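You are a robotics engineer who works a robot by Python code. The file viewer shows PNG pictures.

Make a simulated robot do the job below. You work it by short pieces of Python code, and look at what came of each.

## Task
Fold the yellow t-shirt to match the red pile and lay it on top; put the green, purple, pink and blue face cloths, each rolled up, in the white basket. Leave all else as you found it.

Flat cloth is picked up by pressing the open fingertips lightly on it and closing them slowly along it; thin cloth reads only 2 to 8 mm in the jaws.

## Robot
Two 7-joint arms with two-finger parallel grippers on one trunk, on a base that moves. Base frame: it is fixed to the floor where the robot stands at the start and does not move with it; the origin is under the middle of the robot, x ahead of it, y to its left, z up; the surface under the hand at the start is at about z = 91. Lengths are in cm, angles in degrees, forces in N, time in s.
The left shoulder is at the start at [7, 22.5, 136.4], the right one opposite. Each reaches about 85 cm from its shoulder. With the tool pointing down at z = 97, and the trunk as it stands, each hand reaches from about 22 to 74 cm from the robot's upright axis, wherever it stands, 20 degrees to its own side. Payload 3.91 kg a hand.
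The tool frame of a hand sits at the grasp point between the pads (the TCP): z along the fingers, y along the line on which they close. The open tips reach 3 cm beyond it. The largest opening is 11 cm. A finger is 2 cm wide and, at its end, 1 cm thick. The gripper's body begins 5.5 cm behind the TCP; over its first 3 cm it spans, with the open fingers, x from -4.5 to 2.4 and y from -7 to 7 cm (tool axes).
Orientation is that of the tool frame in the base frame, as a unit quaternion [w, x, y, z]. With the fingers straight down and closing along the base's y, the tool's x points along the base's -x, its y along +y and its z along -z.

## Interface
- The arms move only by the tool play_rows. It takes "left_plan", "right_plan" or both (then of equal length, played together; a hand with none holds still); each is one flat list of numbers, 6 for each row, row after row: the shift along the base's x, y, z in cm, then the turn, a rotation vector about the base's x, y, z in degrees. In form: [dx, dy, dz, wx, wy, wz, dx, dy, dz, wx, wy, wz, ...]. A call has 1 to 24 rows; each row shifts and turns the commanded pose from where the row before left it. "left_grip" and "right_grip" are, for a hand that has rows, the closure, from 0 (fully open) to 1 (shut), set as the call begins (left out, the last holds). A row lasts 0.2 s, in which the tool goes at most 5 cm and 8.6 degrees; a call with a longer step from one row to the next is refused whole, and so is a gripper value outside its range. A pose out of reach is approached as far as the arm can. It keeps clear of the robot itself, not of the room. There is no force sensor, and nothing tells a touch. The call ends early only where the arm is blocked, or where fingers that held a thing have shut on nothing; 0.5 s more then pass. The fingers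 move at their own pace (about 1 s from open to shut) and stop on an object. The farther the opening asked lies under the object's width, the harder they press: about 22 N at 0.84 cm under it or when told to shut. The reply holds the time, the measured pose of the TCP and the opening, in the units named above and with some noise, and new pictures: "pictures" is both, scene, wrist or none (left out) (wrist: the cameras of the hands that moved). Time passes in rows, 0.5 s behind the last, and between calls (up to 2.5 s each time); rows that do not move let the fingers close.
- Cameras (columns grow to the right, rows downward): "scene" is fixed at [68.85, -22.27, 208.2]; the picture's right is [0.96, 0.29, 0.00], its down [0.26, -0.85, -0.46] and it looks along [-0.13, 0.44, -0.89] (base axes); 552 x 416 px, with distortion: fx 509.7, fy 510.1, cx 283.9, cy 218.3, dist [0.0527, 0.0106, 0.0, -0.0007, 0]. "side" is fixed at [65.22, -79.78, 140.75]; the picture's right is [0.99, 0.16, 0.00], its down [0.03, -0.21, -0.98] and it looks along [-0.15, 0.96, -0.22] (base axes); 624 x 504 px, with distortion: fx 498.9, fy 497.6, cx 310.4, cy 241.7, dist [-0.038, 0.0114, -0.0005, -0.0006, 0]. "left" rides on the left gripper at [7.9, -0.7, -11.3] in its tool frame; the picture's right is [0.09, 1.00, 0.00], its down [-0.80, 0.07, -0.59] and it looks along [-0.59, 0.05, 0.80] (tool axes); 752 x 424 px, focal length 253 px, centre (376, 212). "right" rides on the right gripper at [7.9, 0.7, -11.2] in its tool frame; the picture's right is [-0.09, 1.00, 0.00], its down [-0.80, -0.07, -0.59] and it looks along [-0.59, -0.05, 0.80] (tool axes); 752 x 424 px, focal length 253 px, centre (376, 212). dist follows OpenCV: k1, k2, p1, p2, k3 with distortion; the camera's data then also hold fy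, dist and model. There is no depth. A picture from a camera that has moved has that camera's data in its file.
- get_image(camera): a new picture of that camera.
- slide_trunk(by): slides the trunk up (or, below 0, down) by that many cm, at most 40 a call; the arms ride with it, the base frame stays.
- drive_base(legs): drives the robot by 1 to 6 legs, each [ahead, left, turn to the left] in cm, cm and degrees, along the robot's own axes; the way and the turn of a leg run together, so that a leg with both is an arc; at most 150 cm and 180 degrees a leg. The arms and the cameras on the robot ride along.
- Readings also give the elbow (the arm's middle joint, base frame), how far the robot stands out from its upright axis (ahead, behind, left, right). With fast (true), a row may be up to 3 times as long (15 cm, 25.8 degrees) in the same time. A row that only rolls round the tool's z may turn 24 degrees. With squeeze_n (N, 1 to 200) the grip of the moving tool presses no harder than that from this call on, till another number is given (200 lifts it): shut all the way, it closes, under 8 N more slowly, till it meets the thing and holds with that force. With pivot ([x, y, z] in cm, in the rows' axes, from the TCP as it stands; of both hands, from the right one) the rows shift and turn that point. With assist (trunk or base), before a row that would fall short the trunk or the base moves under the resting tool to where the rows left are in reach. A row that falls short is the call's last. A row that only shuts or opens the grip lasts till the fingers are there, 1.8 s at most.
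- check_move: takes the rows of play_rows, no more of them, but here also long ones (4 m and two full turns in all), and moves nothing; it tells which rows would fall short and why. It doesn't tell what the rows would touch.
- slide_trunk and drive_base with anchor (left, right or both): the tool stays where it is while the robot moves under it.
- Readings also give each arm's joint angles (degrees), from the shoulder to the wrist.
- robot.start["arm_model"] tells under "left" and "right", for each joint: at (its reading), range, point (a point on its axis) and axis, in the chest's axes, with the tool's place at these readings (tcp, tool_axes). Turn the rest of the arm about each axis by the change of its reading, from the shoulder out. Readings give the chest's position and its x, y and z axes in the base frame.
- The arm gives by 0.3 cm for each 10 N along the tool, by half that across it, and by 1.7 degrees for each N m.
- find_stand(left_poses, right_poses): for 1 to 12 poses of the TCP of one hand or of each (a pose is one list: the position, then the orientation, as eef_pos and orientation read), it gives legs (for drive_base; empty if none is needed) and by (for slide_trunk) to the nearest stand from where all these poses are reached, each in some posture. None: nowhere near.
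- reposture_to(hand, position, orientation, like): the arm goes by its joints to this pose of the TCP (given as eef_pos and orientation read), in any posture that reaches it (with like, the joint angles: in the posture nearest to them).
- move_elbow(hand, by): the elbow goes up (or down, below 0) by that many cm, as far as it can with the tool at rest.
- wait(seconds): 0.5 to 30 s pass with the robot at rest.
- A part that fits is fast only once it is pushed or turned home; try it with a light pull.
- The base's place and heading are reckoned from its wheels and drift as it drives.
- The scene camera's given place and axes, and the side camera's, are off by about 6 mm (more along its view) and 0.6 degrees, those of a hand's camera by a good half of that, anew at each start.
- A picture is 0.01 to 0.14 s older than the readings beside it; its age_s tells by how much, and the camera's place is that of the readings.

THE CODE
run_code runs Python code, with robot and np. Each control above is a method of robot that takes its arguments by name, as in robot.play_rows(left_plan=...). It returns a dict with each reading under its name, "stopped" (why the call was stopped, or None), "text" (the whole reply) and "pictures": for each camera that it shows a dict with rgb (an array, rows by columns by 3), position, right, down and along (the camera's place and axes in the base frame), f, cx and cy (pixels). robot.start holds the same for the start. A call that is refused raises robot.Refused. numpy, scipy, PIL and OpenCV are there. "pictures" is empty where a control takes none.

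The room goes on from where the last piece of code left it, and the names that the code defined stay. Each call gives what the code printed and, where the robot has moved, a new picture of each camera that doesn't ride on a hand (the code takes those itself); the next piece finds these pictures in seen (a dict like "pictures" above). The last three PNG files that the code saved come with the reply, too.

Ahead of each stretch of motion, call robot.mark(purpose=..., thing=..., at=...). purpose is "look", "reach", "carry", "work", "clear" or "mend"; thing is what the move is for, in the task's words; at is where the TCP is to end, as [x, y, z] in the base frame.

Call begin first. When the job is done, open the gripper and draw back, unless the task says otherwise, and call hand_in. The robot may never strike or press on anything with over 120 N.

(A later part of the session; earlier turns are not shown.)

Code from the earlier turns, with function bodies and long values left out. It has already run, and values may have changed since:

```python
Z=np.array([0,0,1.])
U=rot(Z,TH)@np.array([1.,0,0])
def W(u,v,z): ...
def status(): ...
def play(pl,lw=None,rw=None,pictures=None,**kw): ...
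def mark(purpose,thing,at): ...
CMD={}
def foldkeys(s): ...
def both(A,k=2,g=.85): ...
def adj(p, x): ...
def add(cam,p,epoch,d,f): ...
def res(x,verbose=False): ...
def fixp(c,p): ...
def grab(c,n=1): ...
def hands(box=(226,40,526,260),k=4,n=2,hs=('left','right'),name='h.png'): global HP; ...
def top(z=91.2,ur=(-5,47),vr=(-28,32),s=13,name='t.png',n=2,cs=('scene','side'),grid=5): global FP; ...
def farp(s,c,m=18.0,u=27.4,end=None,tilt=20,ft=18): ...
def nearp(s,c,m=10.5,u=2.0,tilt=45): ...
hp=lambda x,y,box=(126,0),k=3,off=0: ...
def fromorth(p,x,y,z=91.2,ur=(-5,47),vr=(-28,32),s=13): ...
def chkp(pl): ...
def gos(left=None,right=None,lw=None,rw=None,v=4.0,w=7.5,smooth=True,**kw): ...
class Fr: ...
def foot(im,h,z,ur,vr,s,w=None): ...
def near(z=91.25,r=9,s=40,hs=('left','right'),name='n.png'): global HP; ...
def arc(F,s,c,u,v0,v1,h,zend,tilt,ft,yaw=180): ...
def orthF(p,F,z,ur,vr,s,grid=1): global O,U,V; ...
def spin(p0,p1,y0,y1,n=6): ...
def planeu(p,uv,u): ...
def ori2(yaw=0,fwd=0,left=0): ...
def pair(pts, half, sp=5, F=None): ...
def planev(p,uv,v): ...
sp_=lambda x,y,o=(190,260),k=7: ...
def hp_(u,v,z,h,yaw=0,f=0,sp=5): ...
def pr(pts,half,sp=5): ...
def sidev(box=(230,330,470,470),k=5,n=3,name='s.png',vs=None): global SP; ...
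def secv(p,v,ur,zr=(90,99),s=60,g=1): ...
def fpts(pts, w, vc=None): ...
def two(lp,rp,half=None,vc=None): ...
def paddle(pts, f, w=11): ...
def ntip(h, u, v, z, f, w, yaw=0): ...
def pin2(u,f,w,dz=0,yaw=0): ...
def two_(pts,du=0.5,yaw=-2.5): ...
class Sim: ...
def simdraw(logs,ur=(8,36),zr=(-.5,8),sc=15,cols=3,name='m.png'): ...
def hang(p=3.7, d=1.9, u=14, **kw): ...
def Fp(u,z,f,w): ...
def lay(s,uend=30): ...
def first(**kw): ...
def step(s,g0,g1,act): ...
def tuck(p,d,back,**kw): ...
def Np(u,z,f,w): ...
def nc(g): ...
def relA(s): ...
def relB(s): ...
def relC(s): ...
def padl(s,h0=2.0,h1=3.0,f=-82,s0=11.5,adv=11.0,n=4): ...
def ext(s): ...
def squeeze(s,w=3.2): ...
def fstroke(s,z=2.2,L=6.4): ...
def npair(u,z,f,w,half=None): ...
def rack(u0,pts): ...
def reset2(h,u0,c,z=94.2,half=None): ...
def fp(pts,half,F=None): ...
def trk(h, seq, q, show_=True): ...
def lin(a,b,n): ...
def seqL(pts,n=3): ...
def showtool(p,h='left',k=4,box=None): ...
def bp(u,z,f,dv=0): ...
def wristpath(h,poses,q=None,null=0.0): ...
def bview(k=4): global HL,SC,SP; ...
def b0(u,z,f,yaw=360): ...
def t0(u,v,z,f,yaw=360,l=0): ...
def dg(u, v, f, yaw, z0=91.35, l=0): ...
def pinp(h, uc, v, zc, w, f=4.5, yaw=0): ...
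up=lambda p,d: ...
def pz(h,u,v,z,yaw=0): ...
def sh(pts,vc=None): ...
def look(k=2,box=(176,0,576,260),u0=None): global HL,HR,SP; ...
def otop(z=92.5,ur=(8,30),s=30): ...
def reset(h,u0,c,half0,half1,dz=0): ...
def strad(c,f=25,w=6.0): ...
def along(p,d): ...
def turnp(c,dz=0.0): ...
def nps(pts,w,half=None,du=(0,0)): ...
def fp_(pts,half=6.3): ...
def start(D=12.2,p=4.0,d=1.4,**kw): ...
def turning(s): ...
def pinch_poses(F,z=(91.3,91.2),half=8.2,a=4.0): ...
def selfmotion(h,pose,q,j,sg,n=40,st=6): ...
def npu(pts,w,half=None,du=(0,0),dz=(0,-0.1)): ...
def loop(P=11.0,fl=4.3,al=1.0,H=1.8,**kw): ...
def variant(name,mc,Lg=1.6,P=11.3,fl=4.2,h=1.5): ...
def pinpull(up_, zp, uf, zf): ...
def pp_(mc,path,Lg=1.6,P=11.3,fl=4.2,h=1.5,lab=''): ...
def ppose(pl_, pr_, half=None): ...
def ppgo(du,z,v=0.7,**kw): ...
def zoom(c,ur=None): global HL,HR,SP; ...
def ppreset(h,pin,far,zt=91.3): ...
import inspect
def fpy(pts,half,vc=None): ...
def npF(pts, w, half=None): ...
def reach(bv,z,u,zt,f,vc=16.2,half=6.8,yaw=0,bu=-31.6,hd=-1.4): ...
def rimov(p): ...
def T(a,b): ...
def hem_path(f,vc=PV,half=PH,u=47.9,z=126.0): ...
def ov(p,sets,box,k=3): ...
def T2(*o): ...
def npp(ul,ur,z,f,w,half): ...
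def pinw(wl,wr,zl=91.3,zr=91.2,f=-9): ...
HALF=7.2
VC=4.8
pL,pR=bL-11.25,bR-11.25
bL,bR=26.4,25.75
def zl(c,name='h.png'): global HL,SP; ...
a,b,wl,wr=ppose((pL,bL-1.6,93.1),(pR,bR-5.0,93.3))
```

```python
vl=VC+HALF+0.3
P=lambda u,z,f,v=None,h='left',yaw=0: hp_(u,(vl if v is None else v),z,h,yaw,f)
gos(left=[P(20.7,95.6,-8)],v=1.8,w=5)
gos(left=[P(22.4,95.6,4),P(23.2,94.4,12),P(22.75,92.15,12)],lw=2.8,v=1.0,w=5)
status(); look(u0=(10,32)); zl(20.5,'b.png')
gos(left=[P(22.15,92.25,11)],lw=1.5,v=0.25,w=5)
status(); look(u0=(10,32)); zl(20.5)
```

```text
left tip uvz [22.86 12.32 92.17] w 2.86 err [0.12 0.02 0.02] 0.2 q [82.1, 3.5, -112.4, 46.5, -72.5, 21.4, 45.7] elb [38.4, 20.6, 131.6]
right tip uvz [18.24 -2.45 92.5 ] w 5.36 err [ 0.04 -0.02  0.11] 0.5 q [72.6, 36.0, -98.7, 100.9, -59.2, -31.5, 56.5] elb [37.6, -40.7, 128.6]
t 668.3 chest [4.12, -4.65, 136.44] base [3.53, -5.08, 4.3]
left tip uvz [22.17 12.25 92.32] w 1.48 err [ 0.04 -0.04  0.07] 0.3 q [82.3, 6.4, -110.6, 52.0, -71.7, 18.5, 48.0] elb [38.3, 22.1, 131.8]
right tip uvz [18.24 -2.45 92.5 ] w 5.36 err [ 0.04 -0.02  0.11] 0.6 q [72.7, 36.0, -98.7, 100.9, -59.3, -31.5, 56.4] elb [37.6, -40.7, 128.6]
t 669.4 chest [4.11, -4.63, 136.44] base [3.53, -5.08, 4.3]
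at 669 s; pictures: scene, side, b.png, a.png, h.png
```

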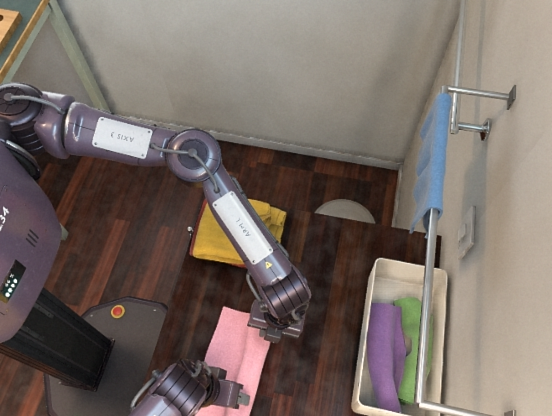

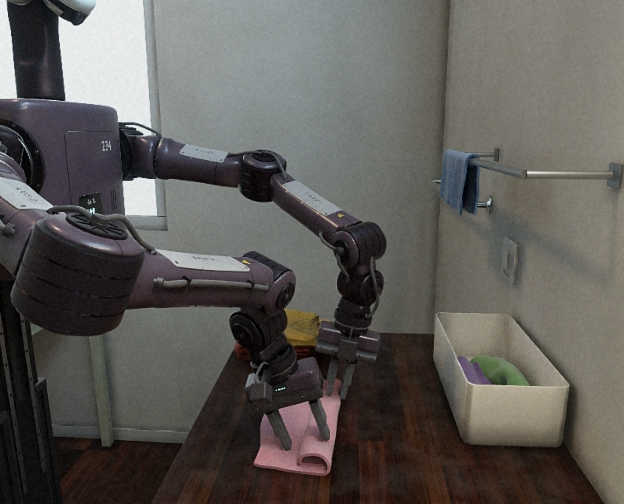

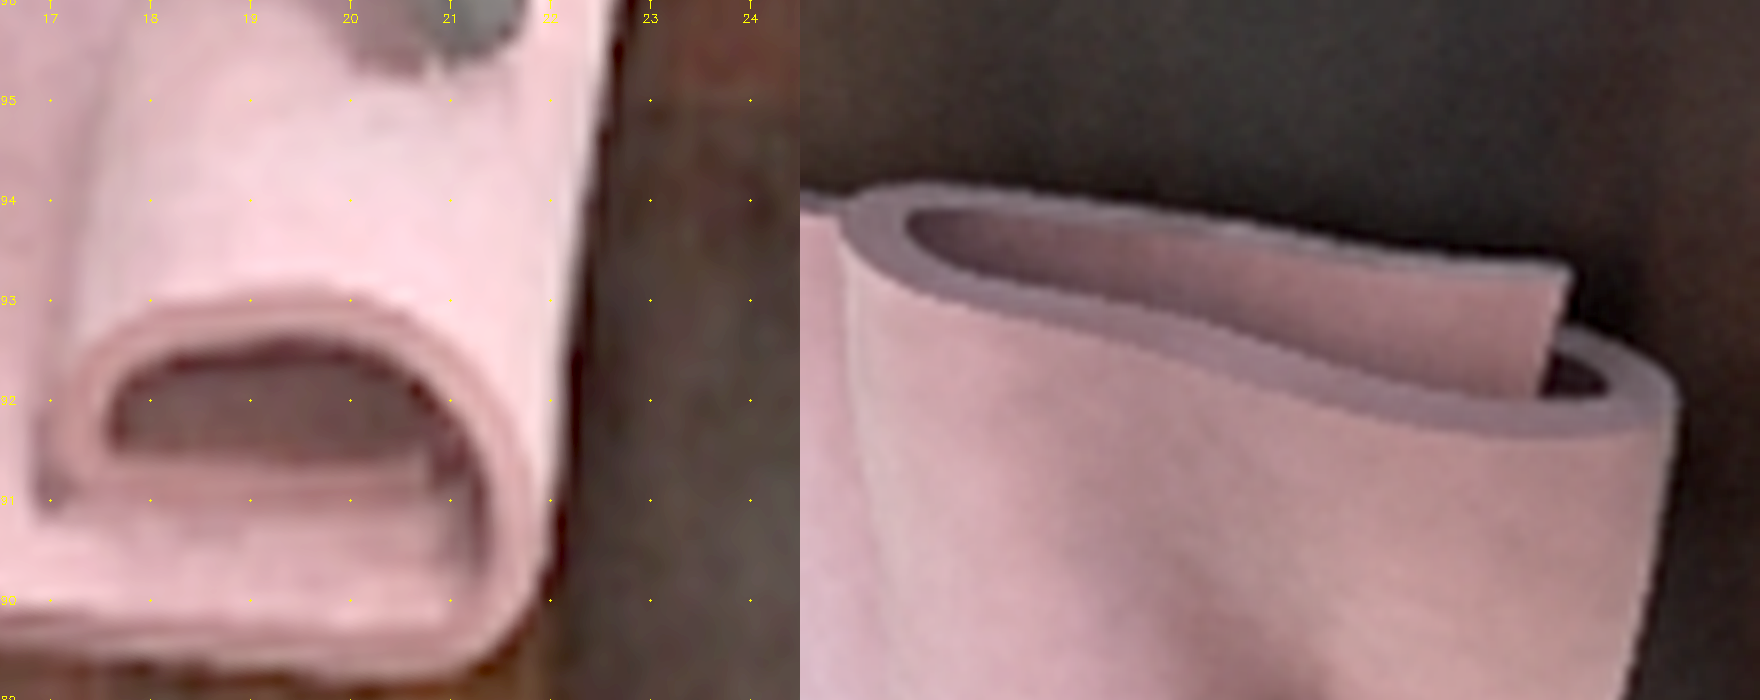

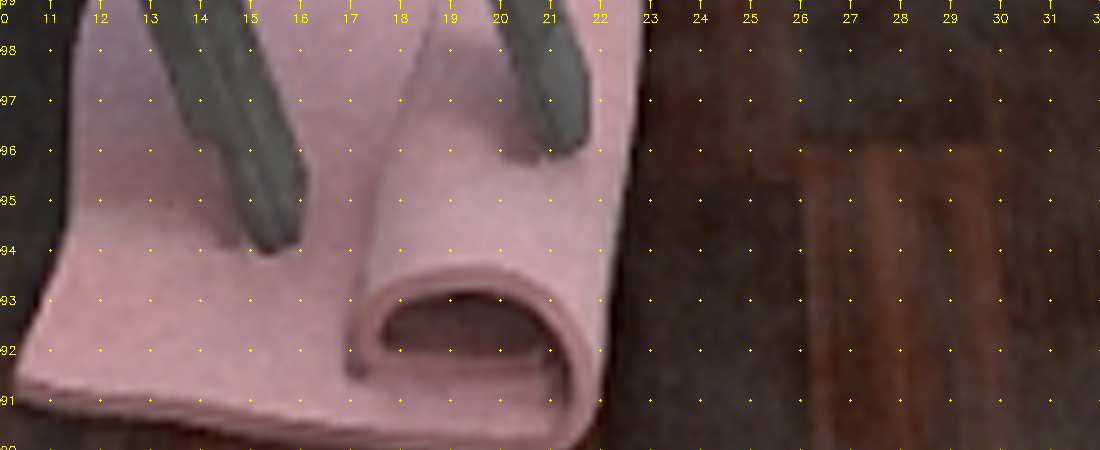

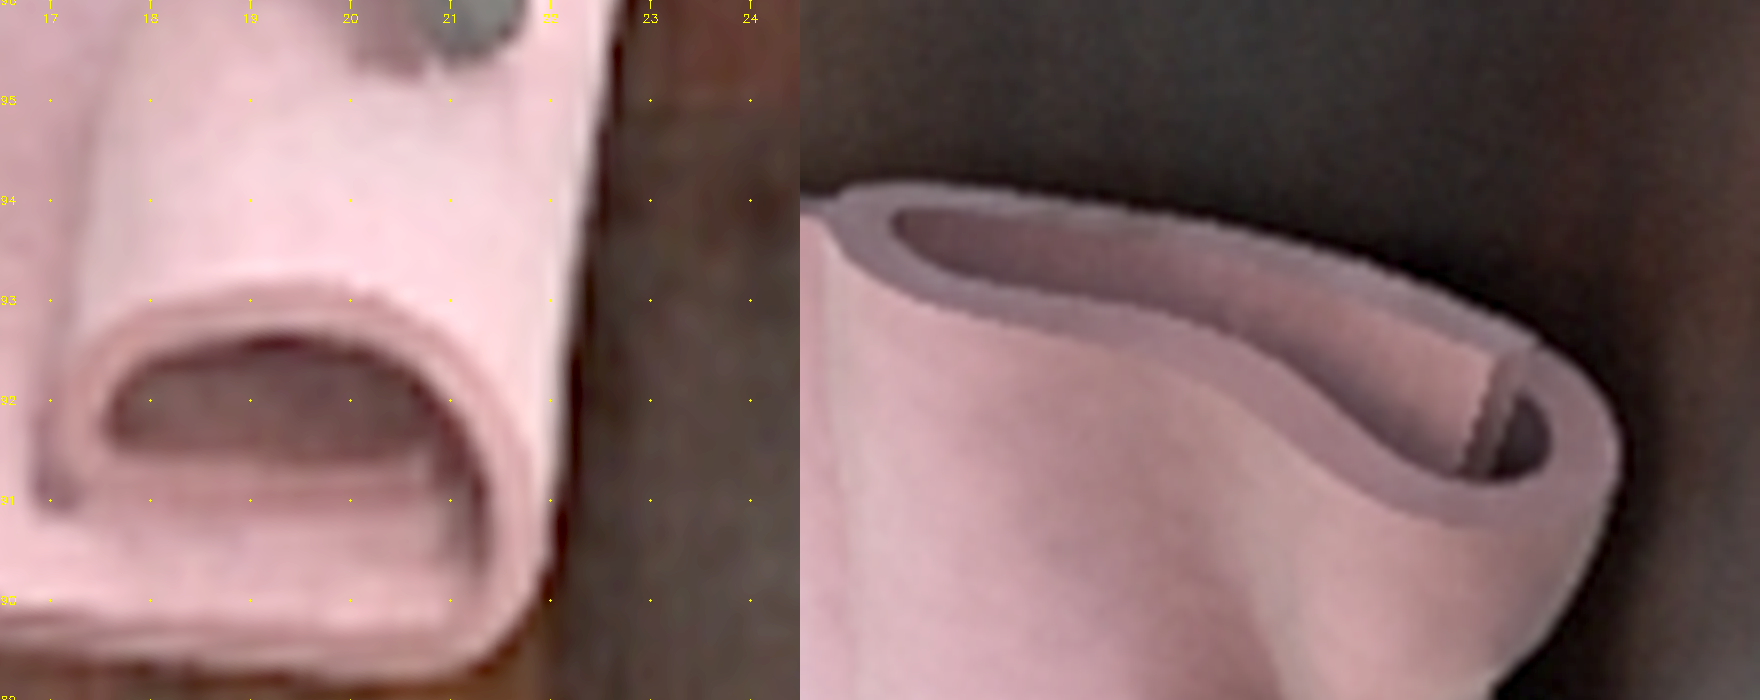

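```python
mark('work','pink face cloth',W(19.6,vl,94))
a,b,wl,wr=ppose((pL,bL-1.6,93.1),(pR,bR-5.8,93.45))
gos([P(21.7,93.05,-12),P(20.9,93.7,-33)],[b],rw=wr,v=0.7,w=6)
status(); look(u0=(10,32)); otop(92.5,(8,32)); zl(19.5)
```

```text
Traceback (most recent call last):
  File "code286", line 3, in <module>
    gos([P(21.7,93.05,-12),P(20.9,93.7,-33)],[b],rw=wr,v=0.7,w=6)
    ~~~^^^^^^^^^^^^^^^^^^^^^^^^^^^^^^^^^^^^^^^^^^^^^^^^^^^^^^^^^^
  File "code26", line 9, in gos
    pl=plan(left,right,v,w,smooth)
ValueError: operands could not be broadcast together with shapes (120,) (60,)
at 669 s; pictures: none, as the robot has not moved
```

```python
_,b1,_,_=ppose((pL,bL-1.6,93.1),(pR,bR-5.5,93.4))
gos([P(21.7,93.05,-12),P(20.9,93.7,-33)],[b1,b],rw=wr,v=0.7,w=6)
status(); look(u0=(10,32)); otop(92.5,(8,32)); zl(19.5)
```

```text
left tip uvz [20.99 12.27 93.68] w 1.46 err [ 0.09 -0.01 -0.02] 0.3 q [82.7, 27.1, -115.4, 102.4, -44.7, -41.7, 64.0] elb [35.0, 32.4, 132.2]
right tip uvz [17.84 -2.39 92.62] w 4.7 err [0.04 0.01 0.12] 0.2 q [71.6, 38.0, -100.0, 104.6, -54.9, -37.0, 55.3] elb [36.9, -41.6, 128.4]
t 673.4 chest [4.05, -4.6, 136.53] base [3.53, -5.08, 4.3]
at 673 s; pictures: scene, side, a.png, b.png, h.png
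```

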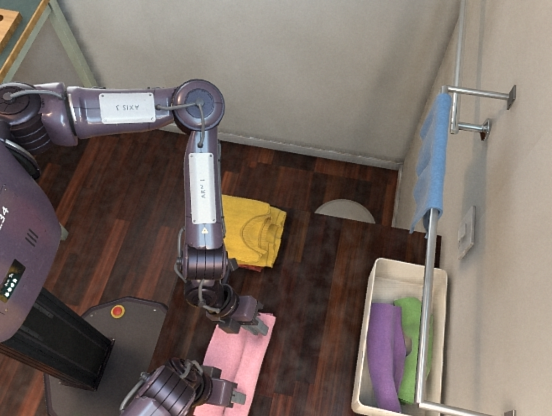

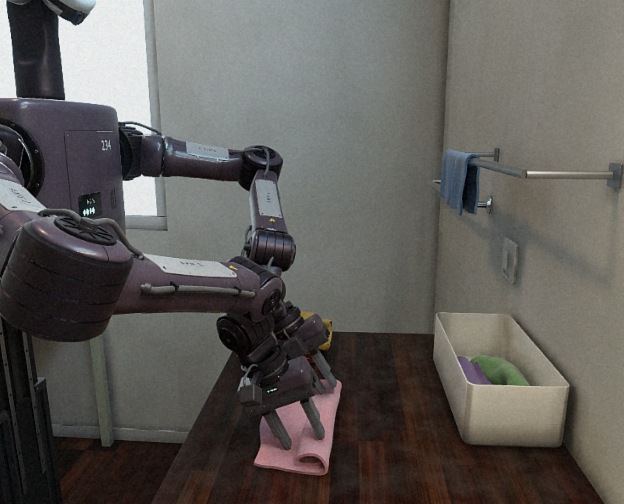

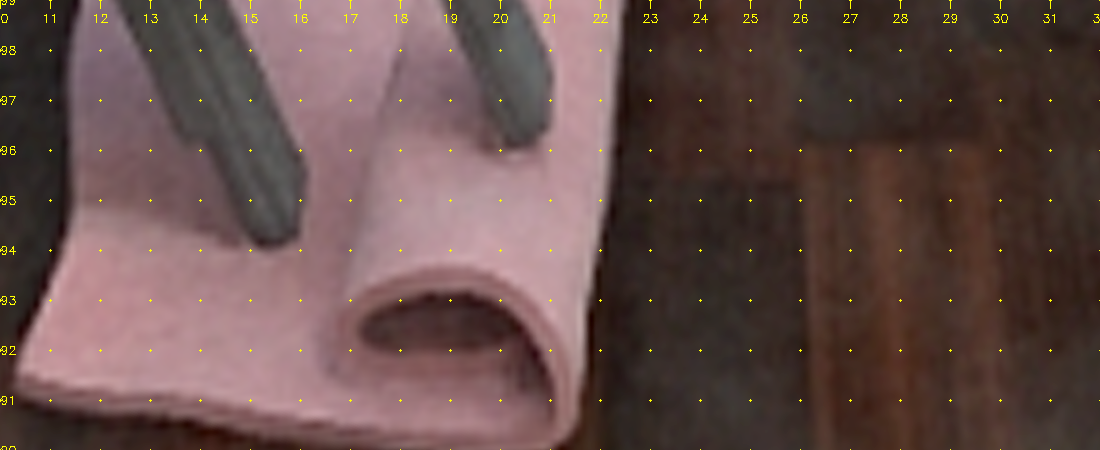

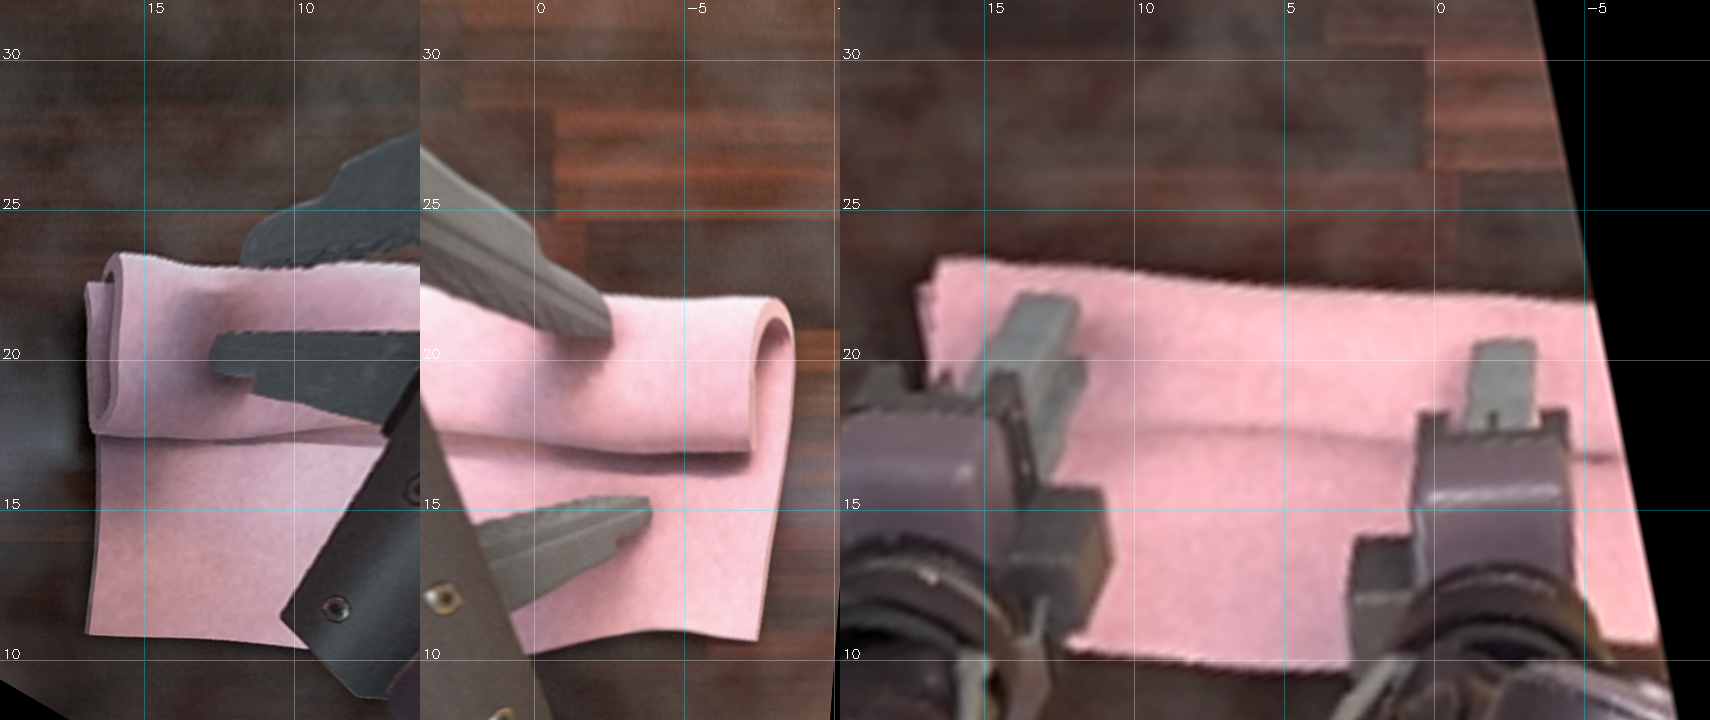

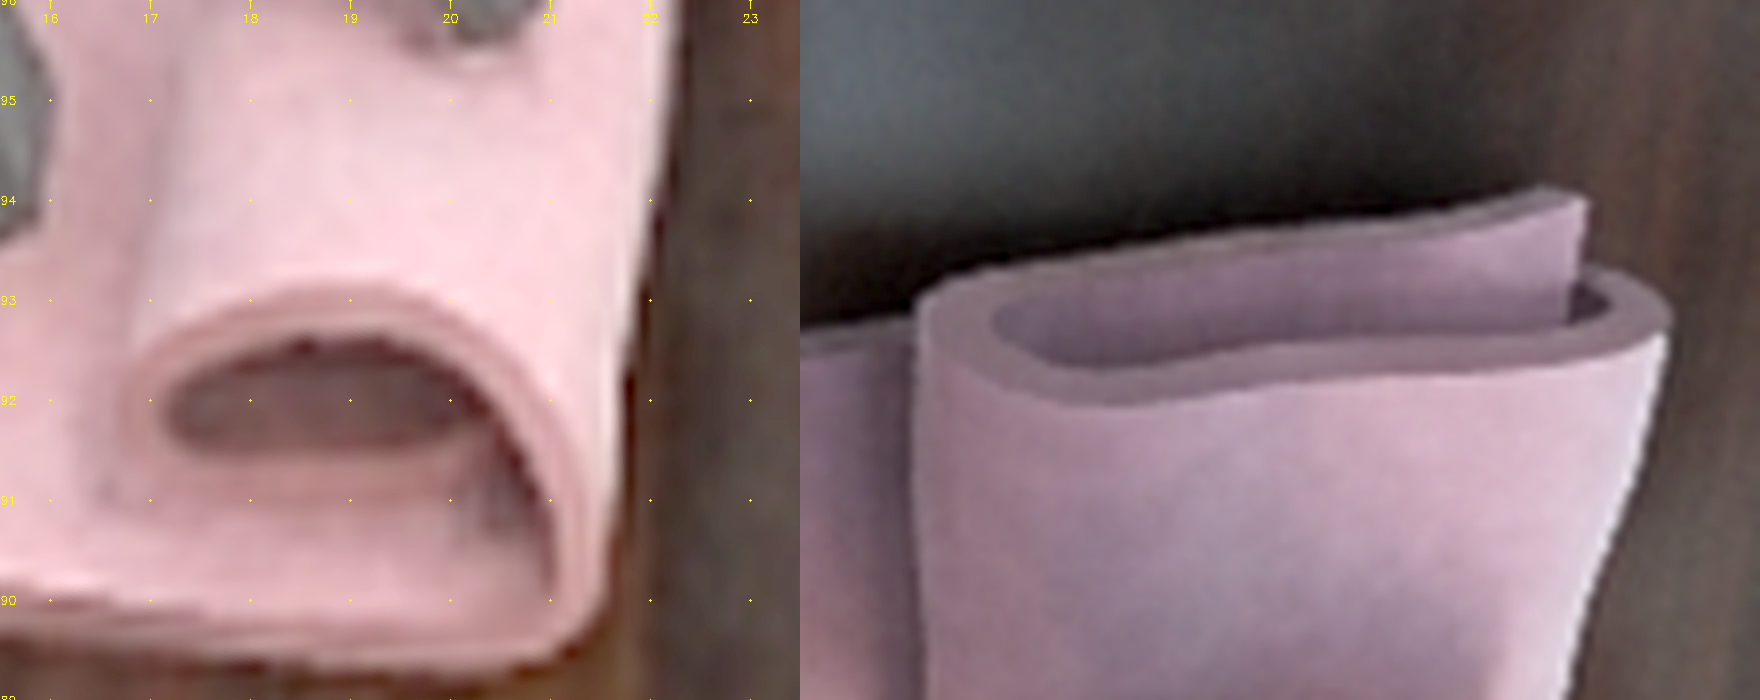

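```python
mark('mend','pink face cloth',W(21.3,vl,92.3))
gos(left=[P(21.4,94.9,-15),P(22.2,95.0,4),P(22.5,94.2,12),P(22.05,92.12,12)],lw=3.1,v=1.0,w=7)
gos(left=[P(21.1,92.25,11)],lw=0.85,v=0.3,w=5)
status(); look(u0=(10,32)); zl(19.8,'b.png')
```

```text
left tip uvz [21.15 12.28 92.31] w 0.94 err [ 0.07 -0.    0.06] 0.4 q [83.6, 8.2, -112.2, 57.1, -69.8, 18.8, 51.5] elb [38.2, 23.1, 132.3]
right tip uvz [17.84 -2.4  92.63] w 4.68 err [ 0.04 -0.    0.13] 0.2 q [71.8, 38.1, -99.8, 104.9, -55.2, -37.0, 55.6] elb [36.9, -41.6, 128.3]
t 678.6 chest [4.1, -4.63, 136.37] base [3.53, -5.08, 4.3]
at 679 s; pictures: scene, side, h.png, a.png, b.png
```

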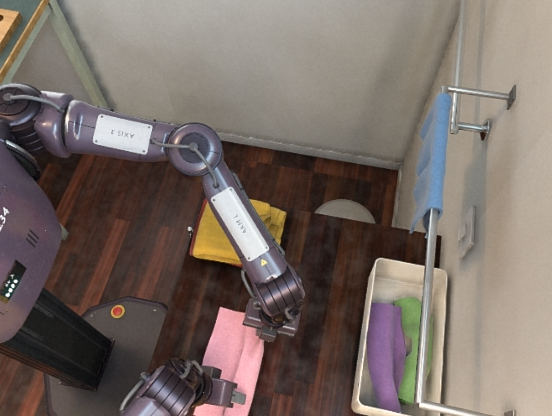

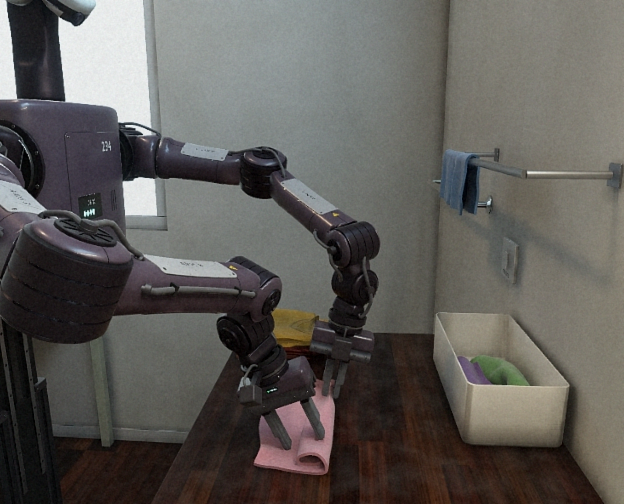

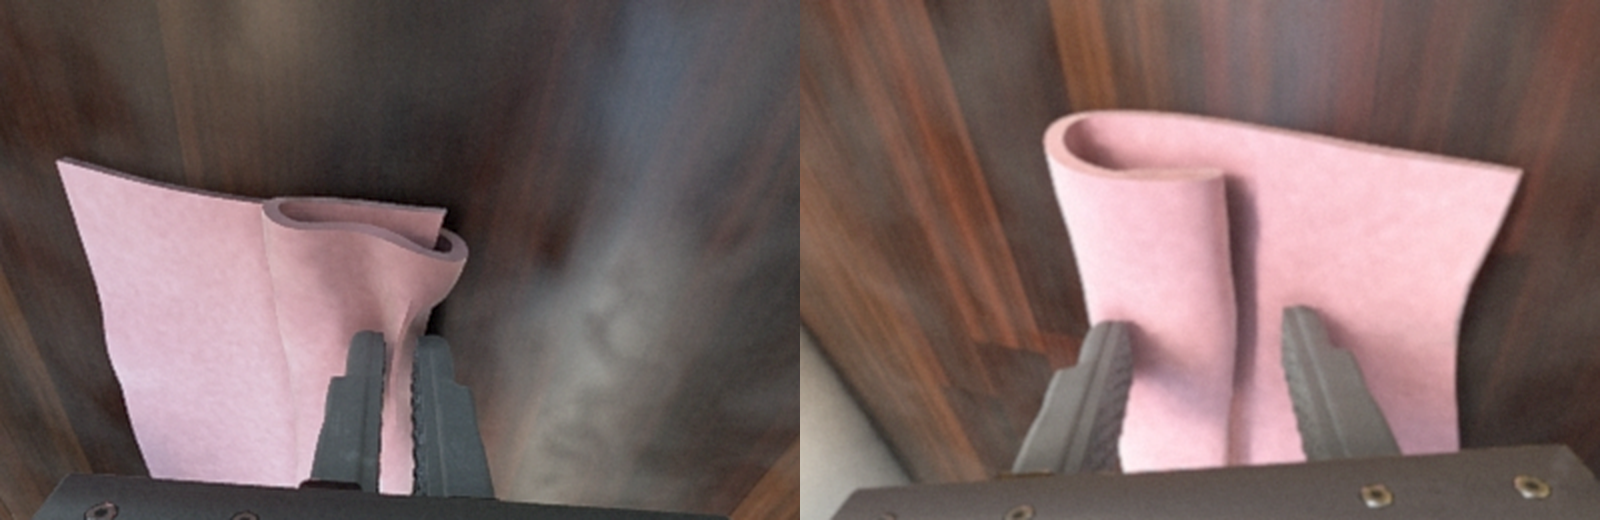

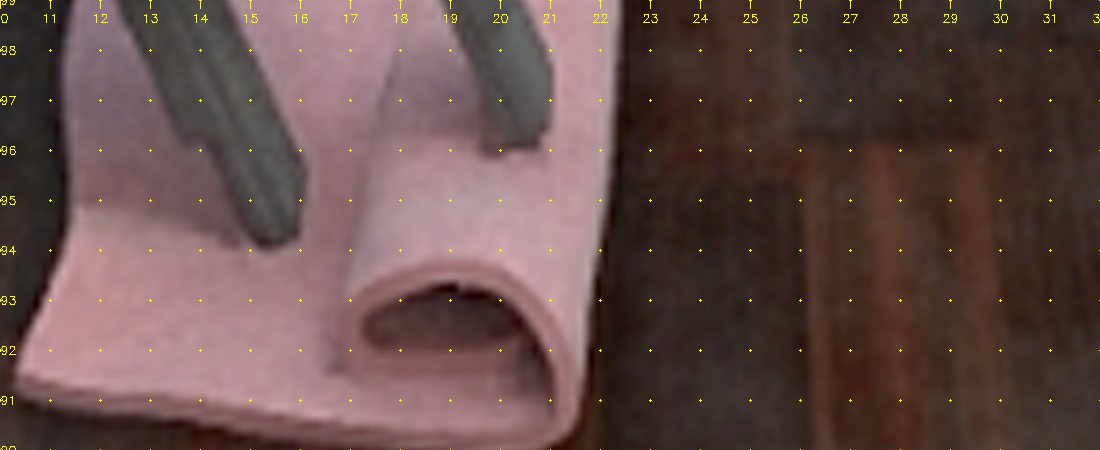

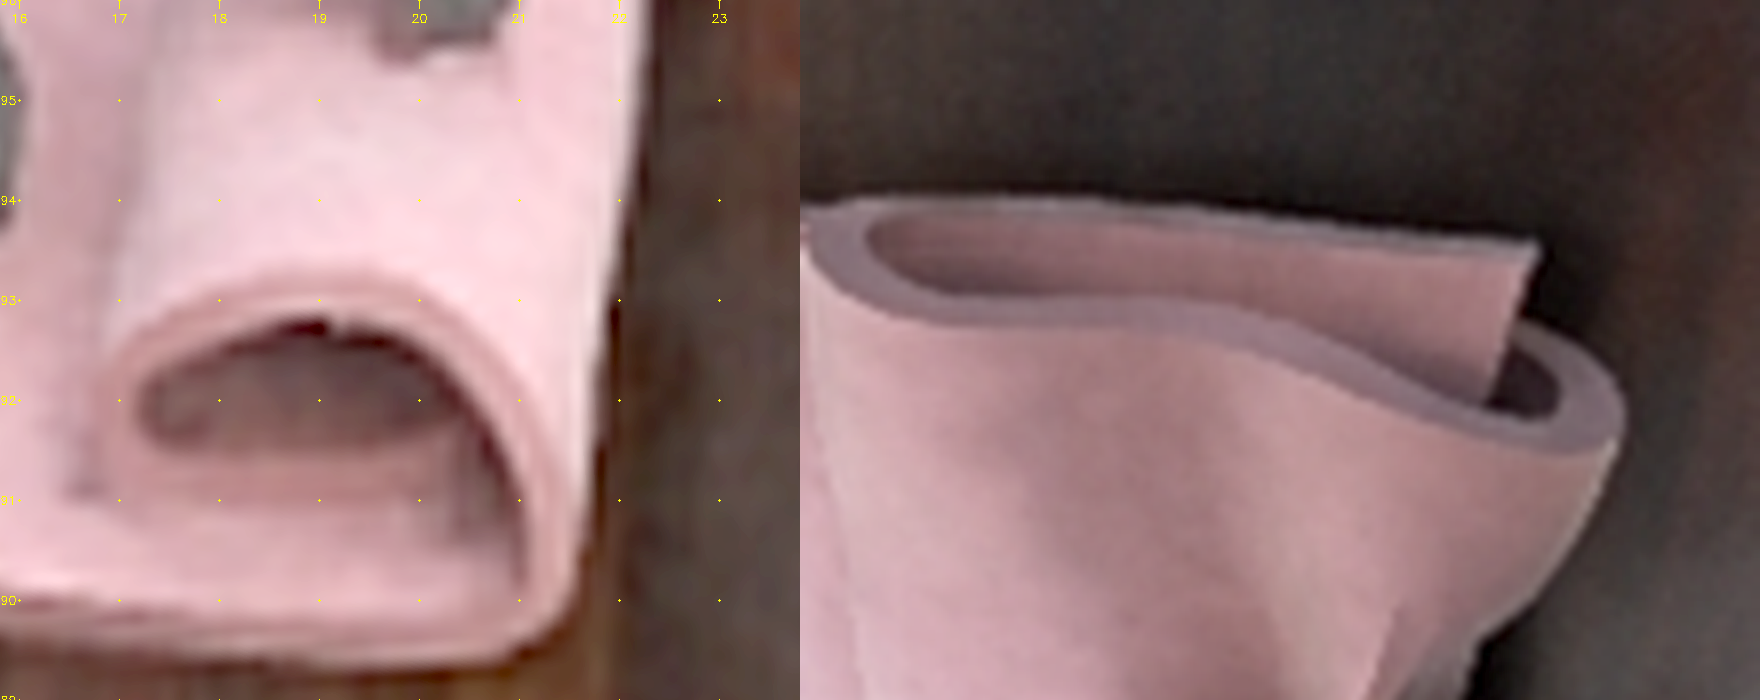

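```python
mark('work','pink face cloth',W(19,vl,94))
gos(left=[P(21.1,92.3,10)],lw=0,v=0.02,w=0.4,squeeze_n=10)
status()
gos(left=[P(20.8,93.1,-10),P(20.1,93.8,-30)],v=0.7,w=6)
status(); look(u0=(10,32)); otop(92.5,(8,32)); zl(19.3)
```

```text
left tip uvz [21.14 12.31 92.37] w 0.67 err [0.05 0.01 0.07] 0.2 q [83.8, 9.1, -111.8, 59.1, -69.4, 17.0, 52.7] elb [38.2, 23.5, 132.4]
right tip uvz [17.84 -2.4  92.62] w 4.7 err [ 0.04 -0.    0.12] 0.2 q [71.8, 38.1, -99.8, 104.9, -55.2, -37.0, 55.5] elb [36.9, -41.6, 128.3]
t 680.2 chest [4.1, -4.63, 136.37] base [3.53, -5.08, 4.3]
left tip uvz [20.18 12.32 93.79] w 0.52 err [ 0.09  0.04 -0.01] 0.4 q [84.8, 26.3, -116.2, 102.7, -47.4, -37.6, 67.5] elb [35.3, 32.1, 133.1]
right tip uvz [17.84 -2.39 92.62] w 4.68 err [0.04 0.01 0.12] 0.2 q [71.7, 38.0, -99.9, 104.7, -54.9, -37.0, 55.3] elb [36.9, -41.6, 128.4]
t 683.1 chest [4.05, -4.6, 136.51] base [3.53, -5.08, 4.3]
at 683 s; pictures: scene, side, a.png, b.png, h.png
```

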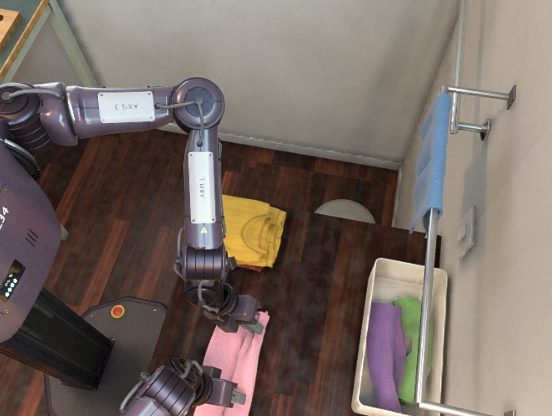

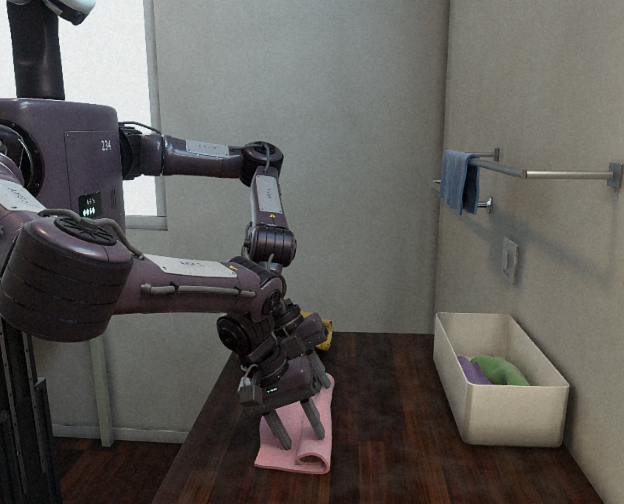

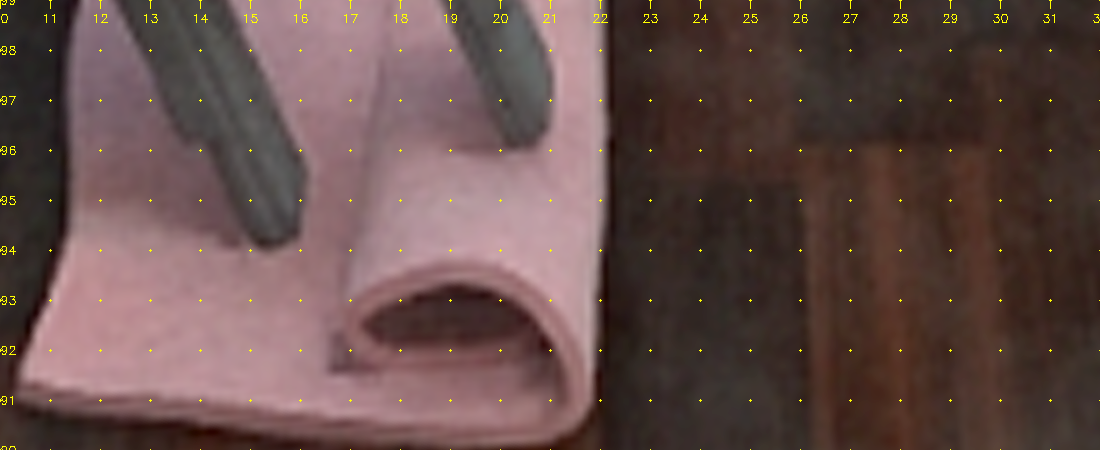

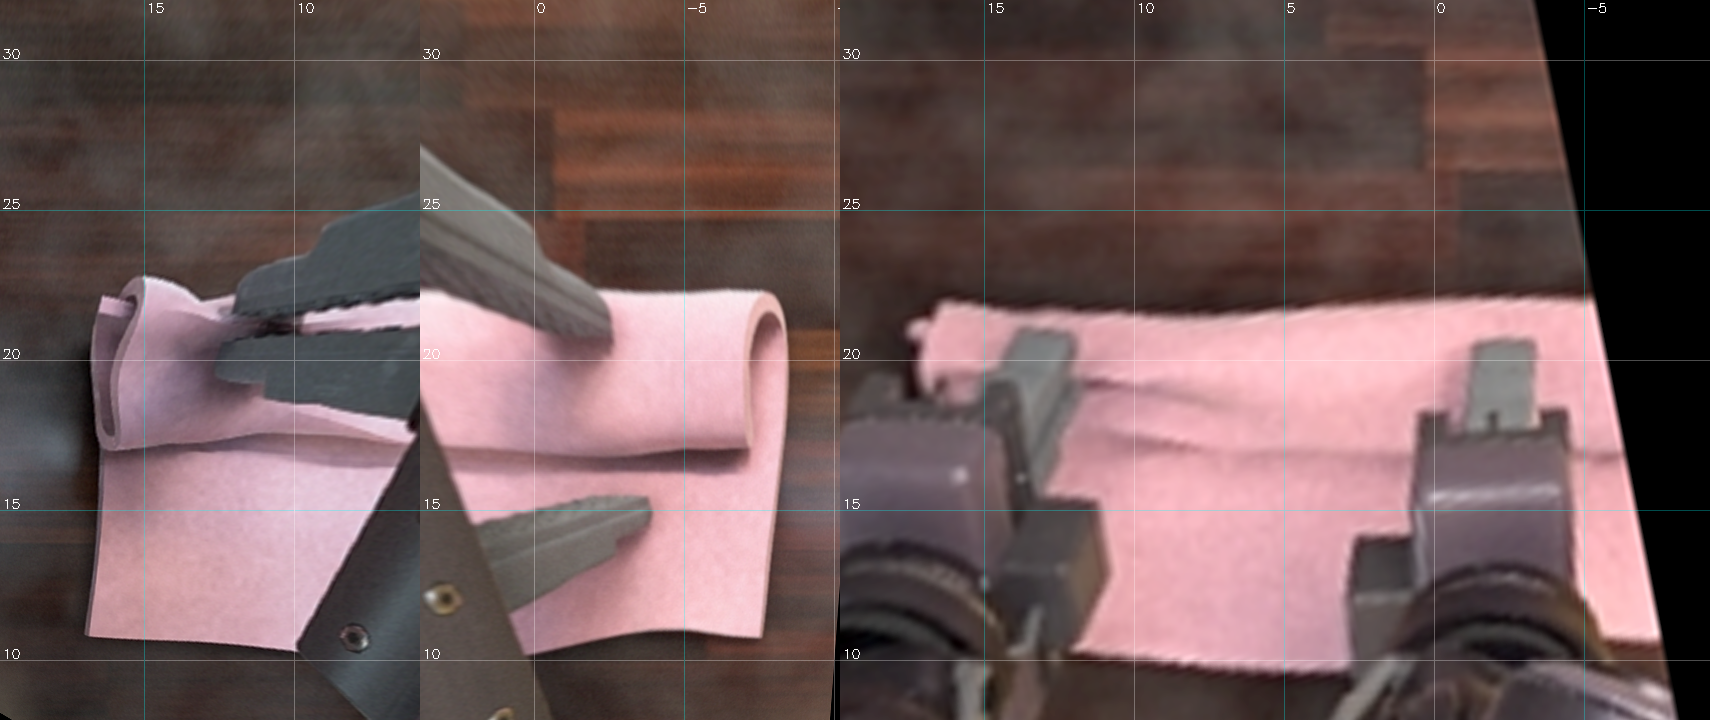

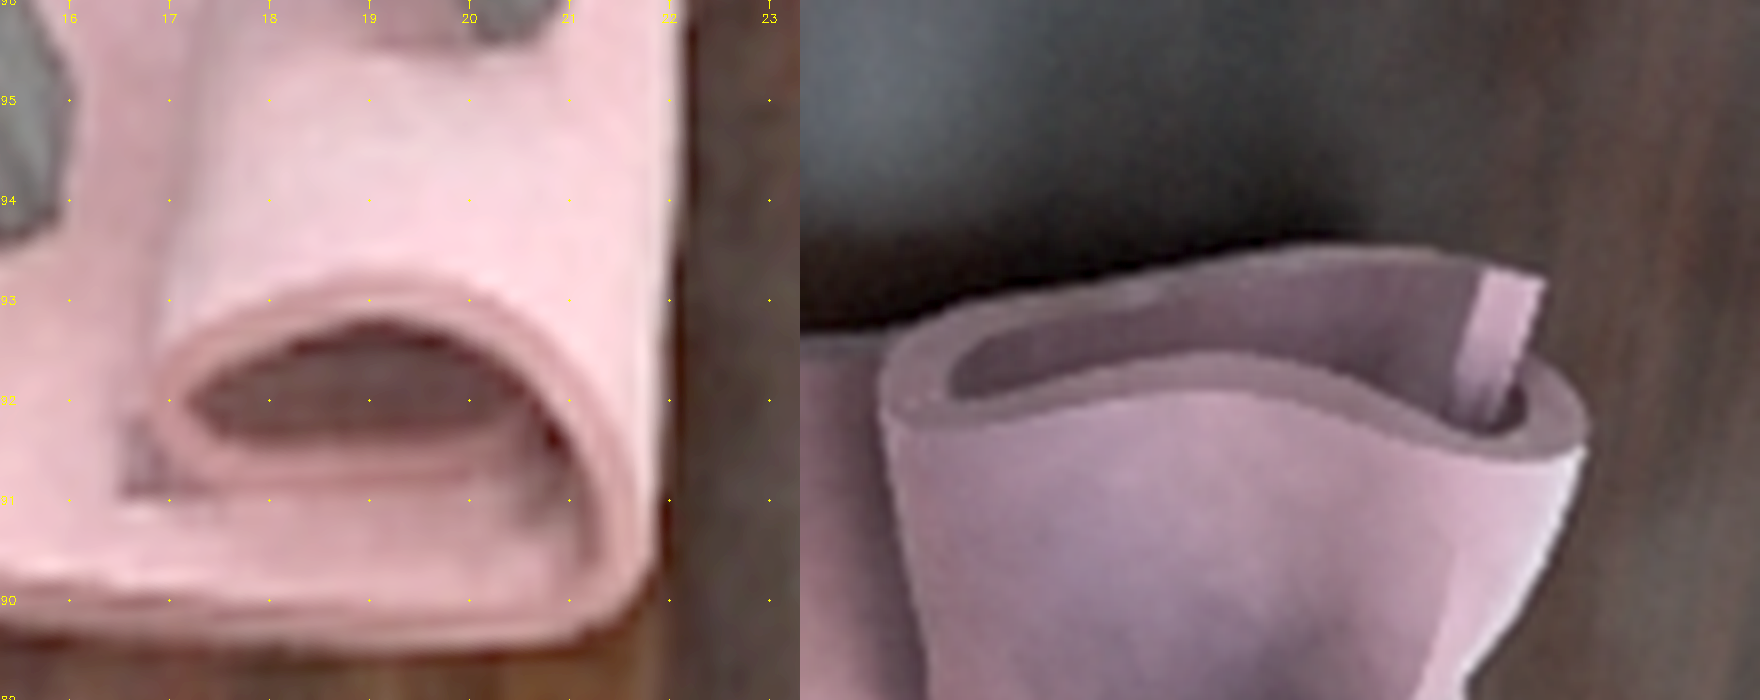

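```python
a,b,wl,wr=ppose((pL,bL-1.6,93.1),(pR,bR-6.7,93.6)); _,b1,_,_=ppose((pL,bL-1.6,93.1),(pR,bR-6.2,93.5))
gos([P(19.0,94.4,-42),P(17.7,94.6,-52)],[b1,b],rw=wr,v=0.7,w=6)
status(); look(u0=(8,30)); otop(92.5,(6,30)); zl(18.3)
```

```text
left tip uvz [17.82 12.3  94.58] w 0.49 err [ 0.14 -0.01  0.  ] 0.5 q [85.9, 21.6, -132.7, 111.8, -24.5, -68.3, 63.8] elb [36.2, 30.2, 133.1]
right tip uvz [17.44 -2.39 92.75] w 3.94 err [0.11 0.03 0.13] 0.5 q [70.6, 39.9, -102.4, 108.7, -48.5, -44.9, 52.8] elb [36.2, -42.5, 128.0]
t 684.8 chest [4.04, -4.62, 136.48] base [3.53, -5.08, 4.3]
at 685 s; pictures: scene, side, a.png, b.png, h.png
```

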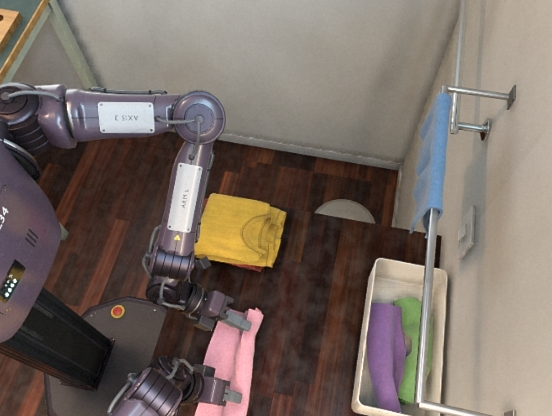

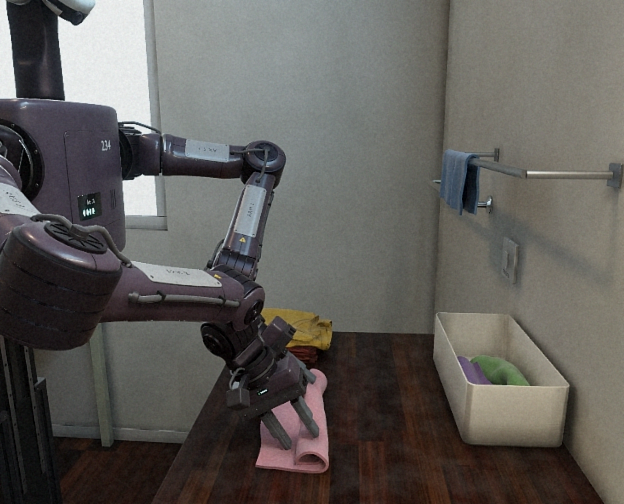

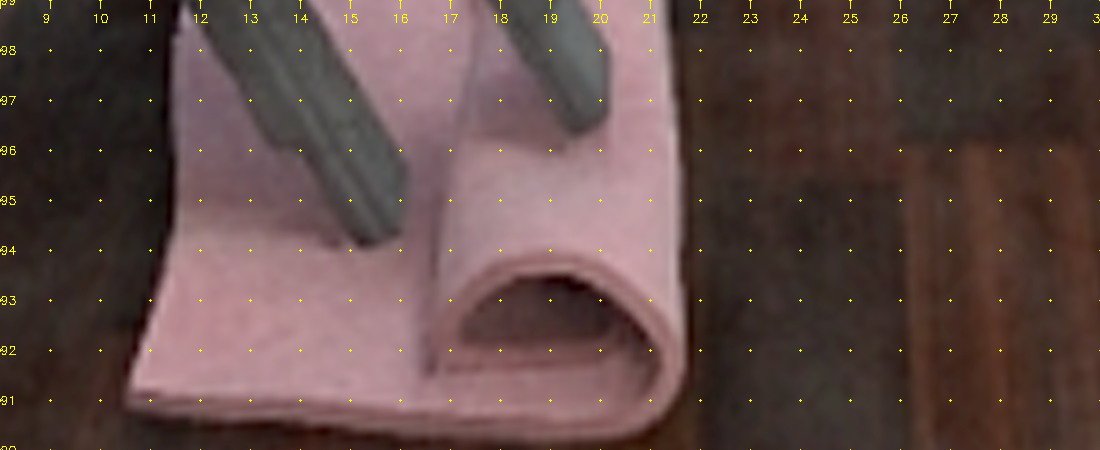

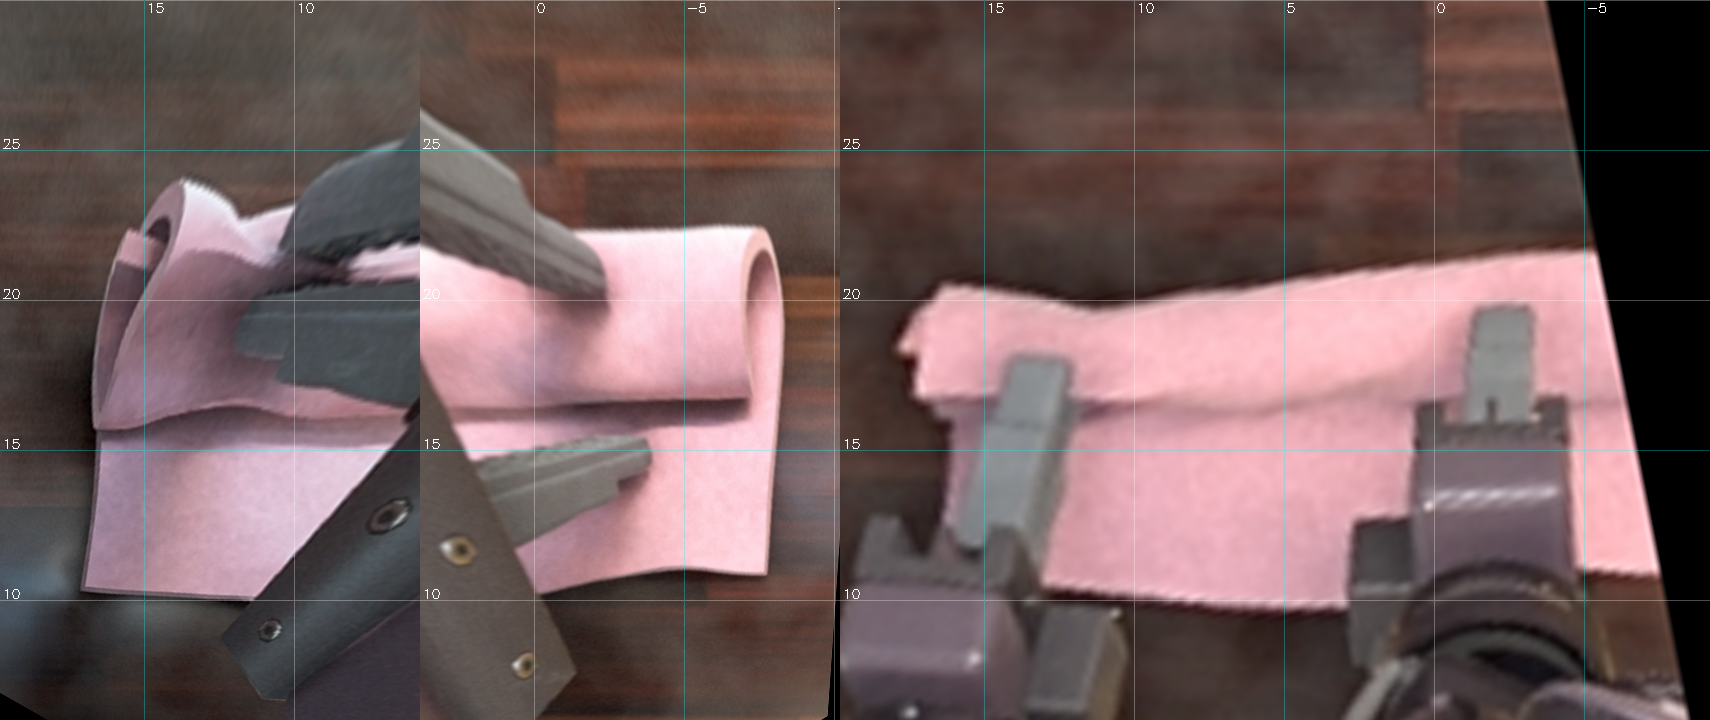

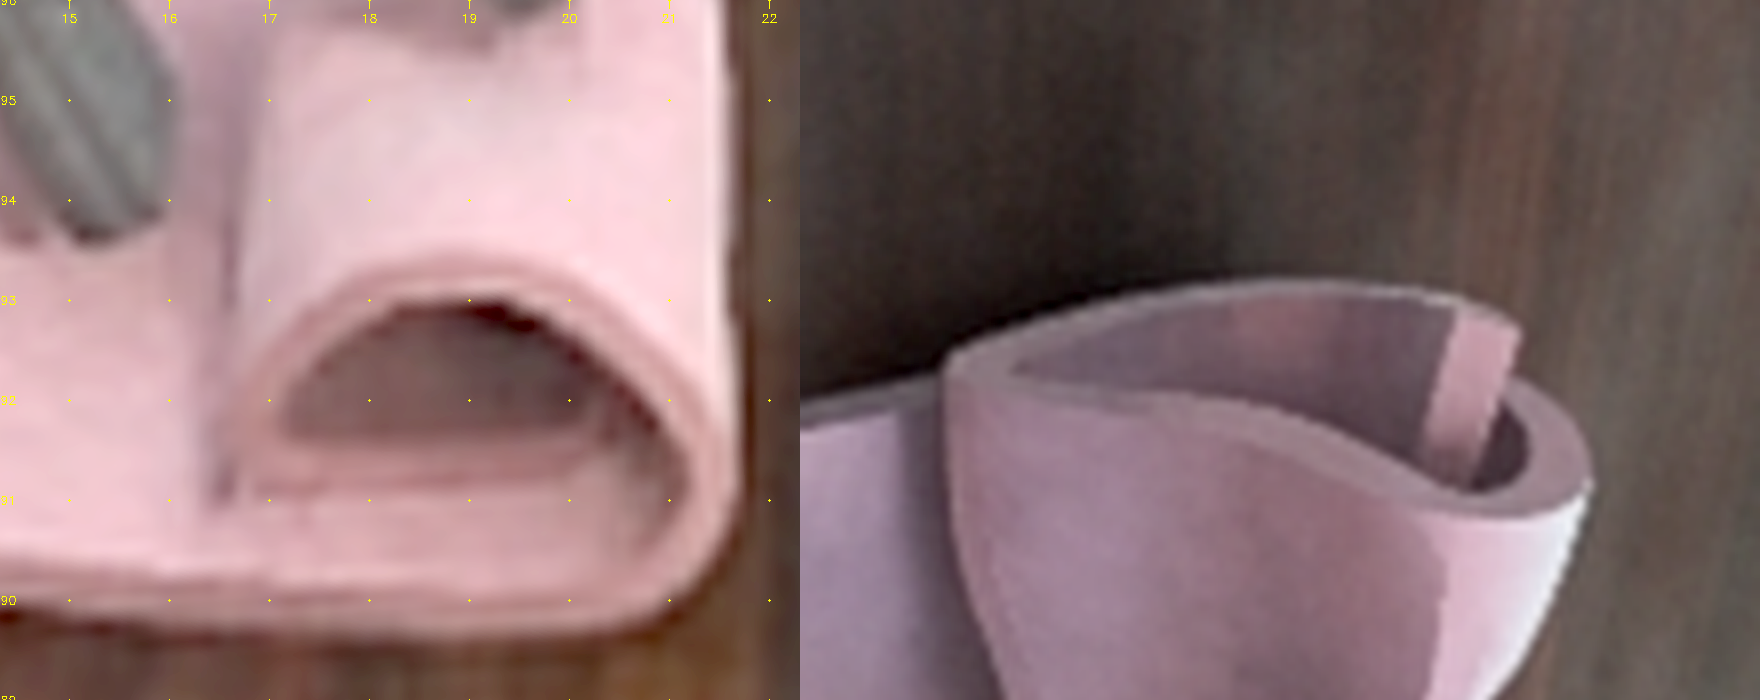

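```python
bR=21.55; pR=11.15
def rpp(du,z): 
    _,b,_,wr=ppose((pL,bL,93),(pR,bR+du,z)); return b,wr
b,wr=rpp(0.65,91.7); print(wr)
cr=(CMD['right'][0]+3*CMD['right'][1][:,2],CMD['right'][1])
mark('work','pink face cloth',b[0])
gos(right=[(cr[0]+Z*2.2-U*0.5,cr[1])],v=1.6,w=5)
gos(right=[up(b,4.2),up(b,3.5)],rw=wr,v=0.8,w=6,squeeze_n=200,left=None) if False else None
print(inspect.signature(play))
```

```text
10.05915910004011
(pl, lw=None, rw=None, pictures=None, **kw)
at 686 s; pictures: scene, side
```

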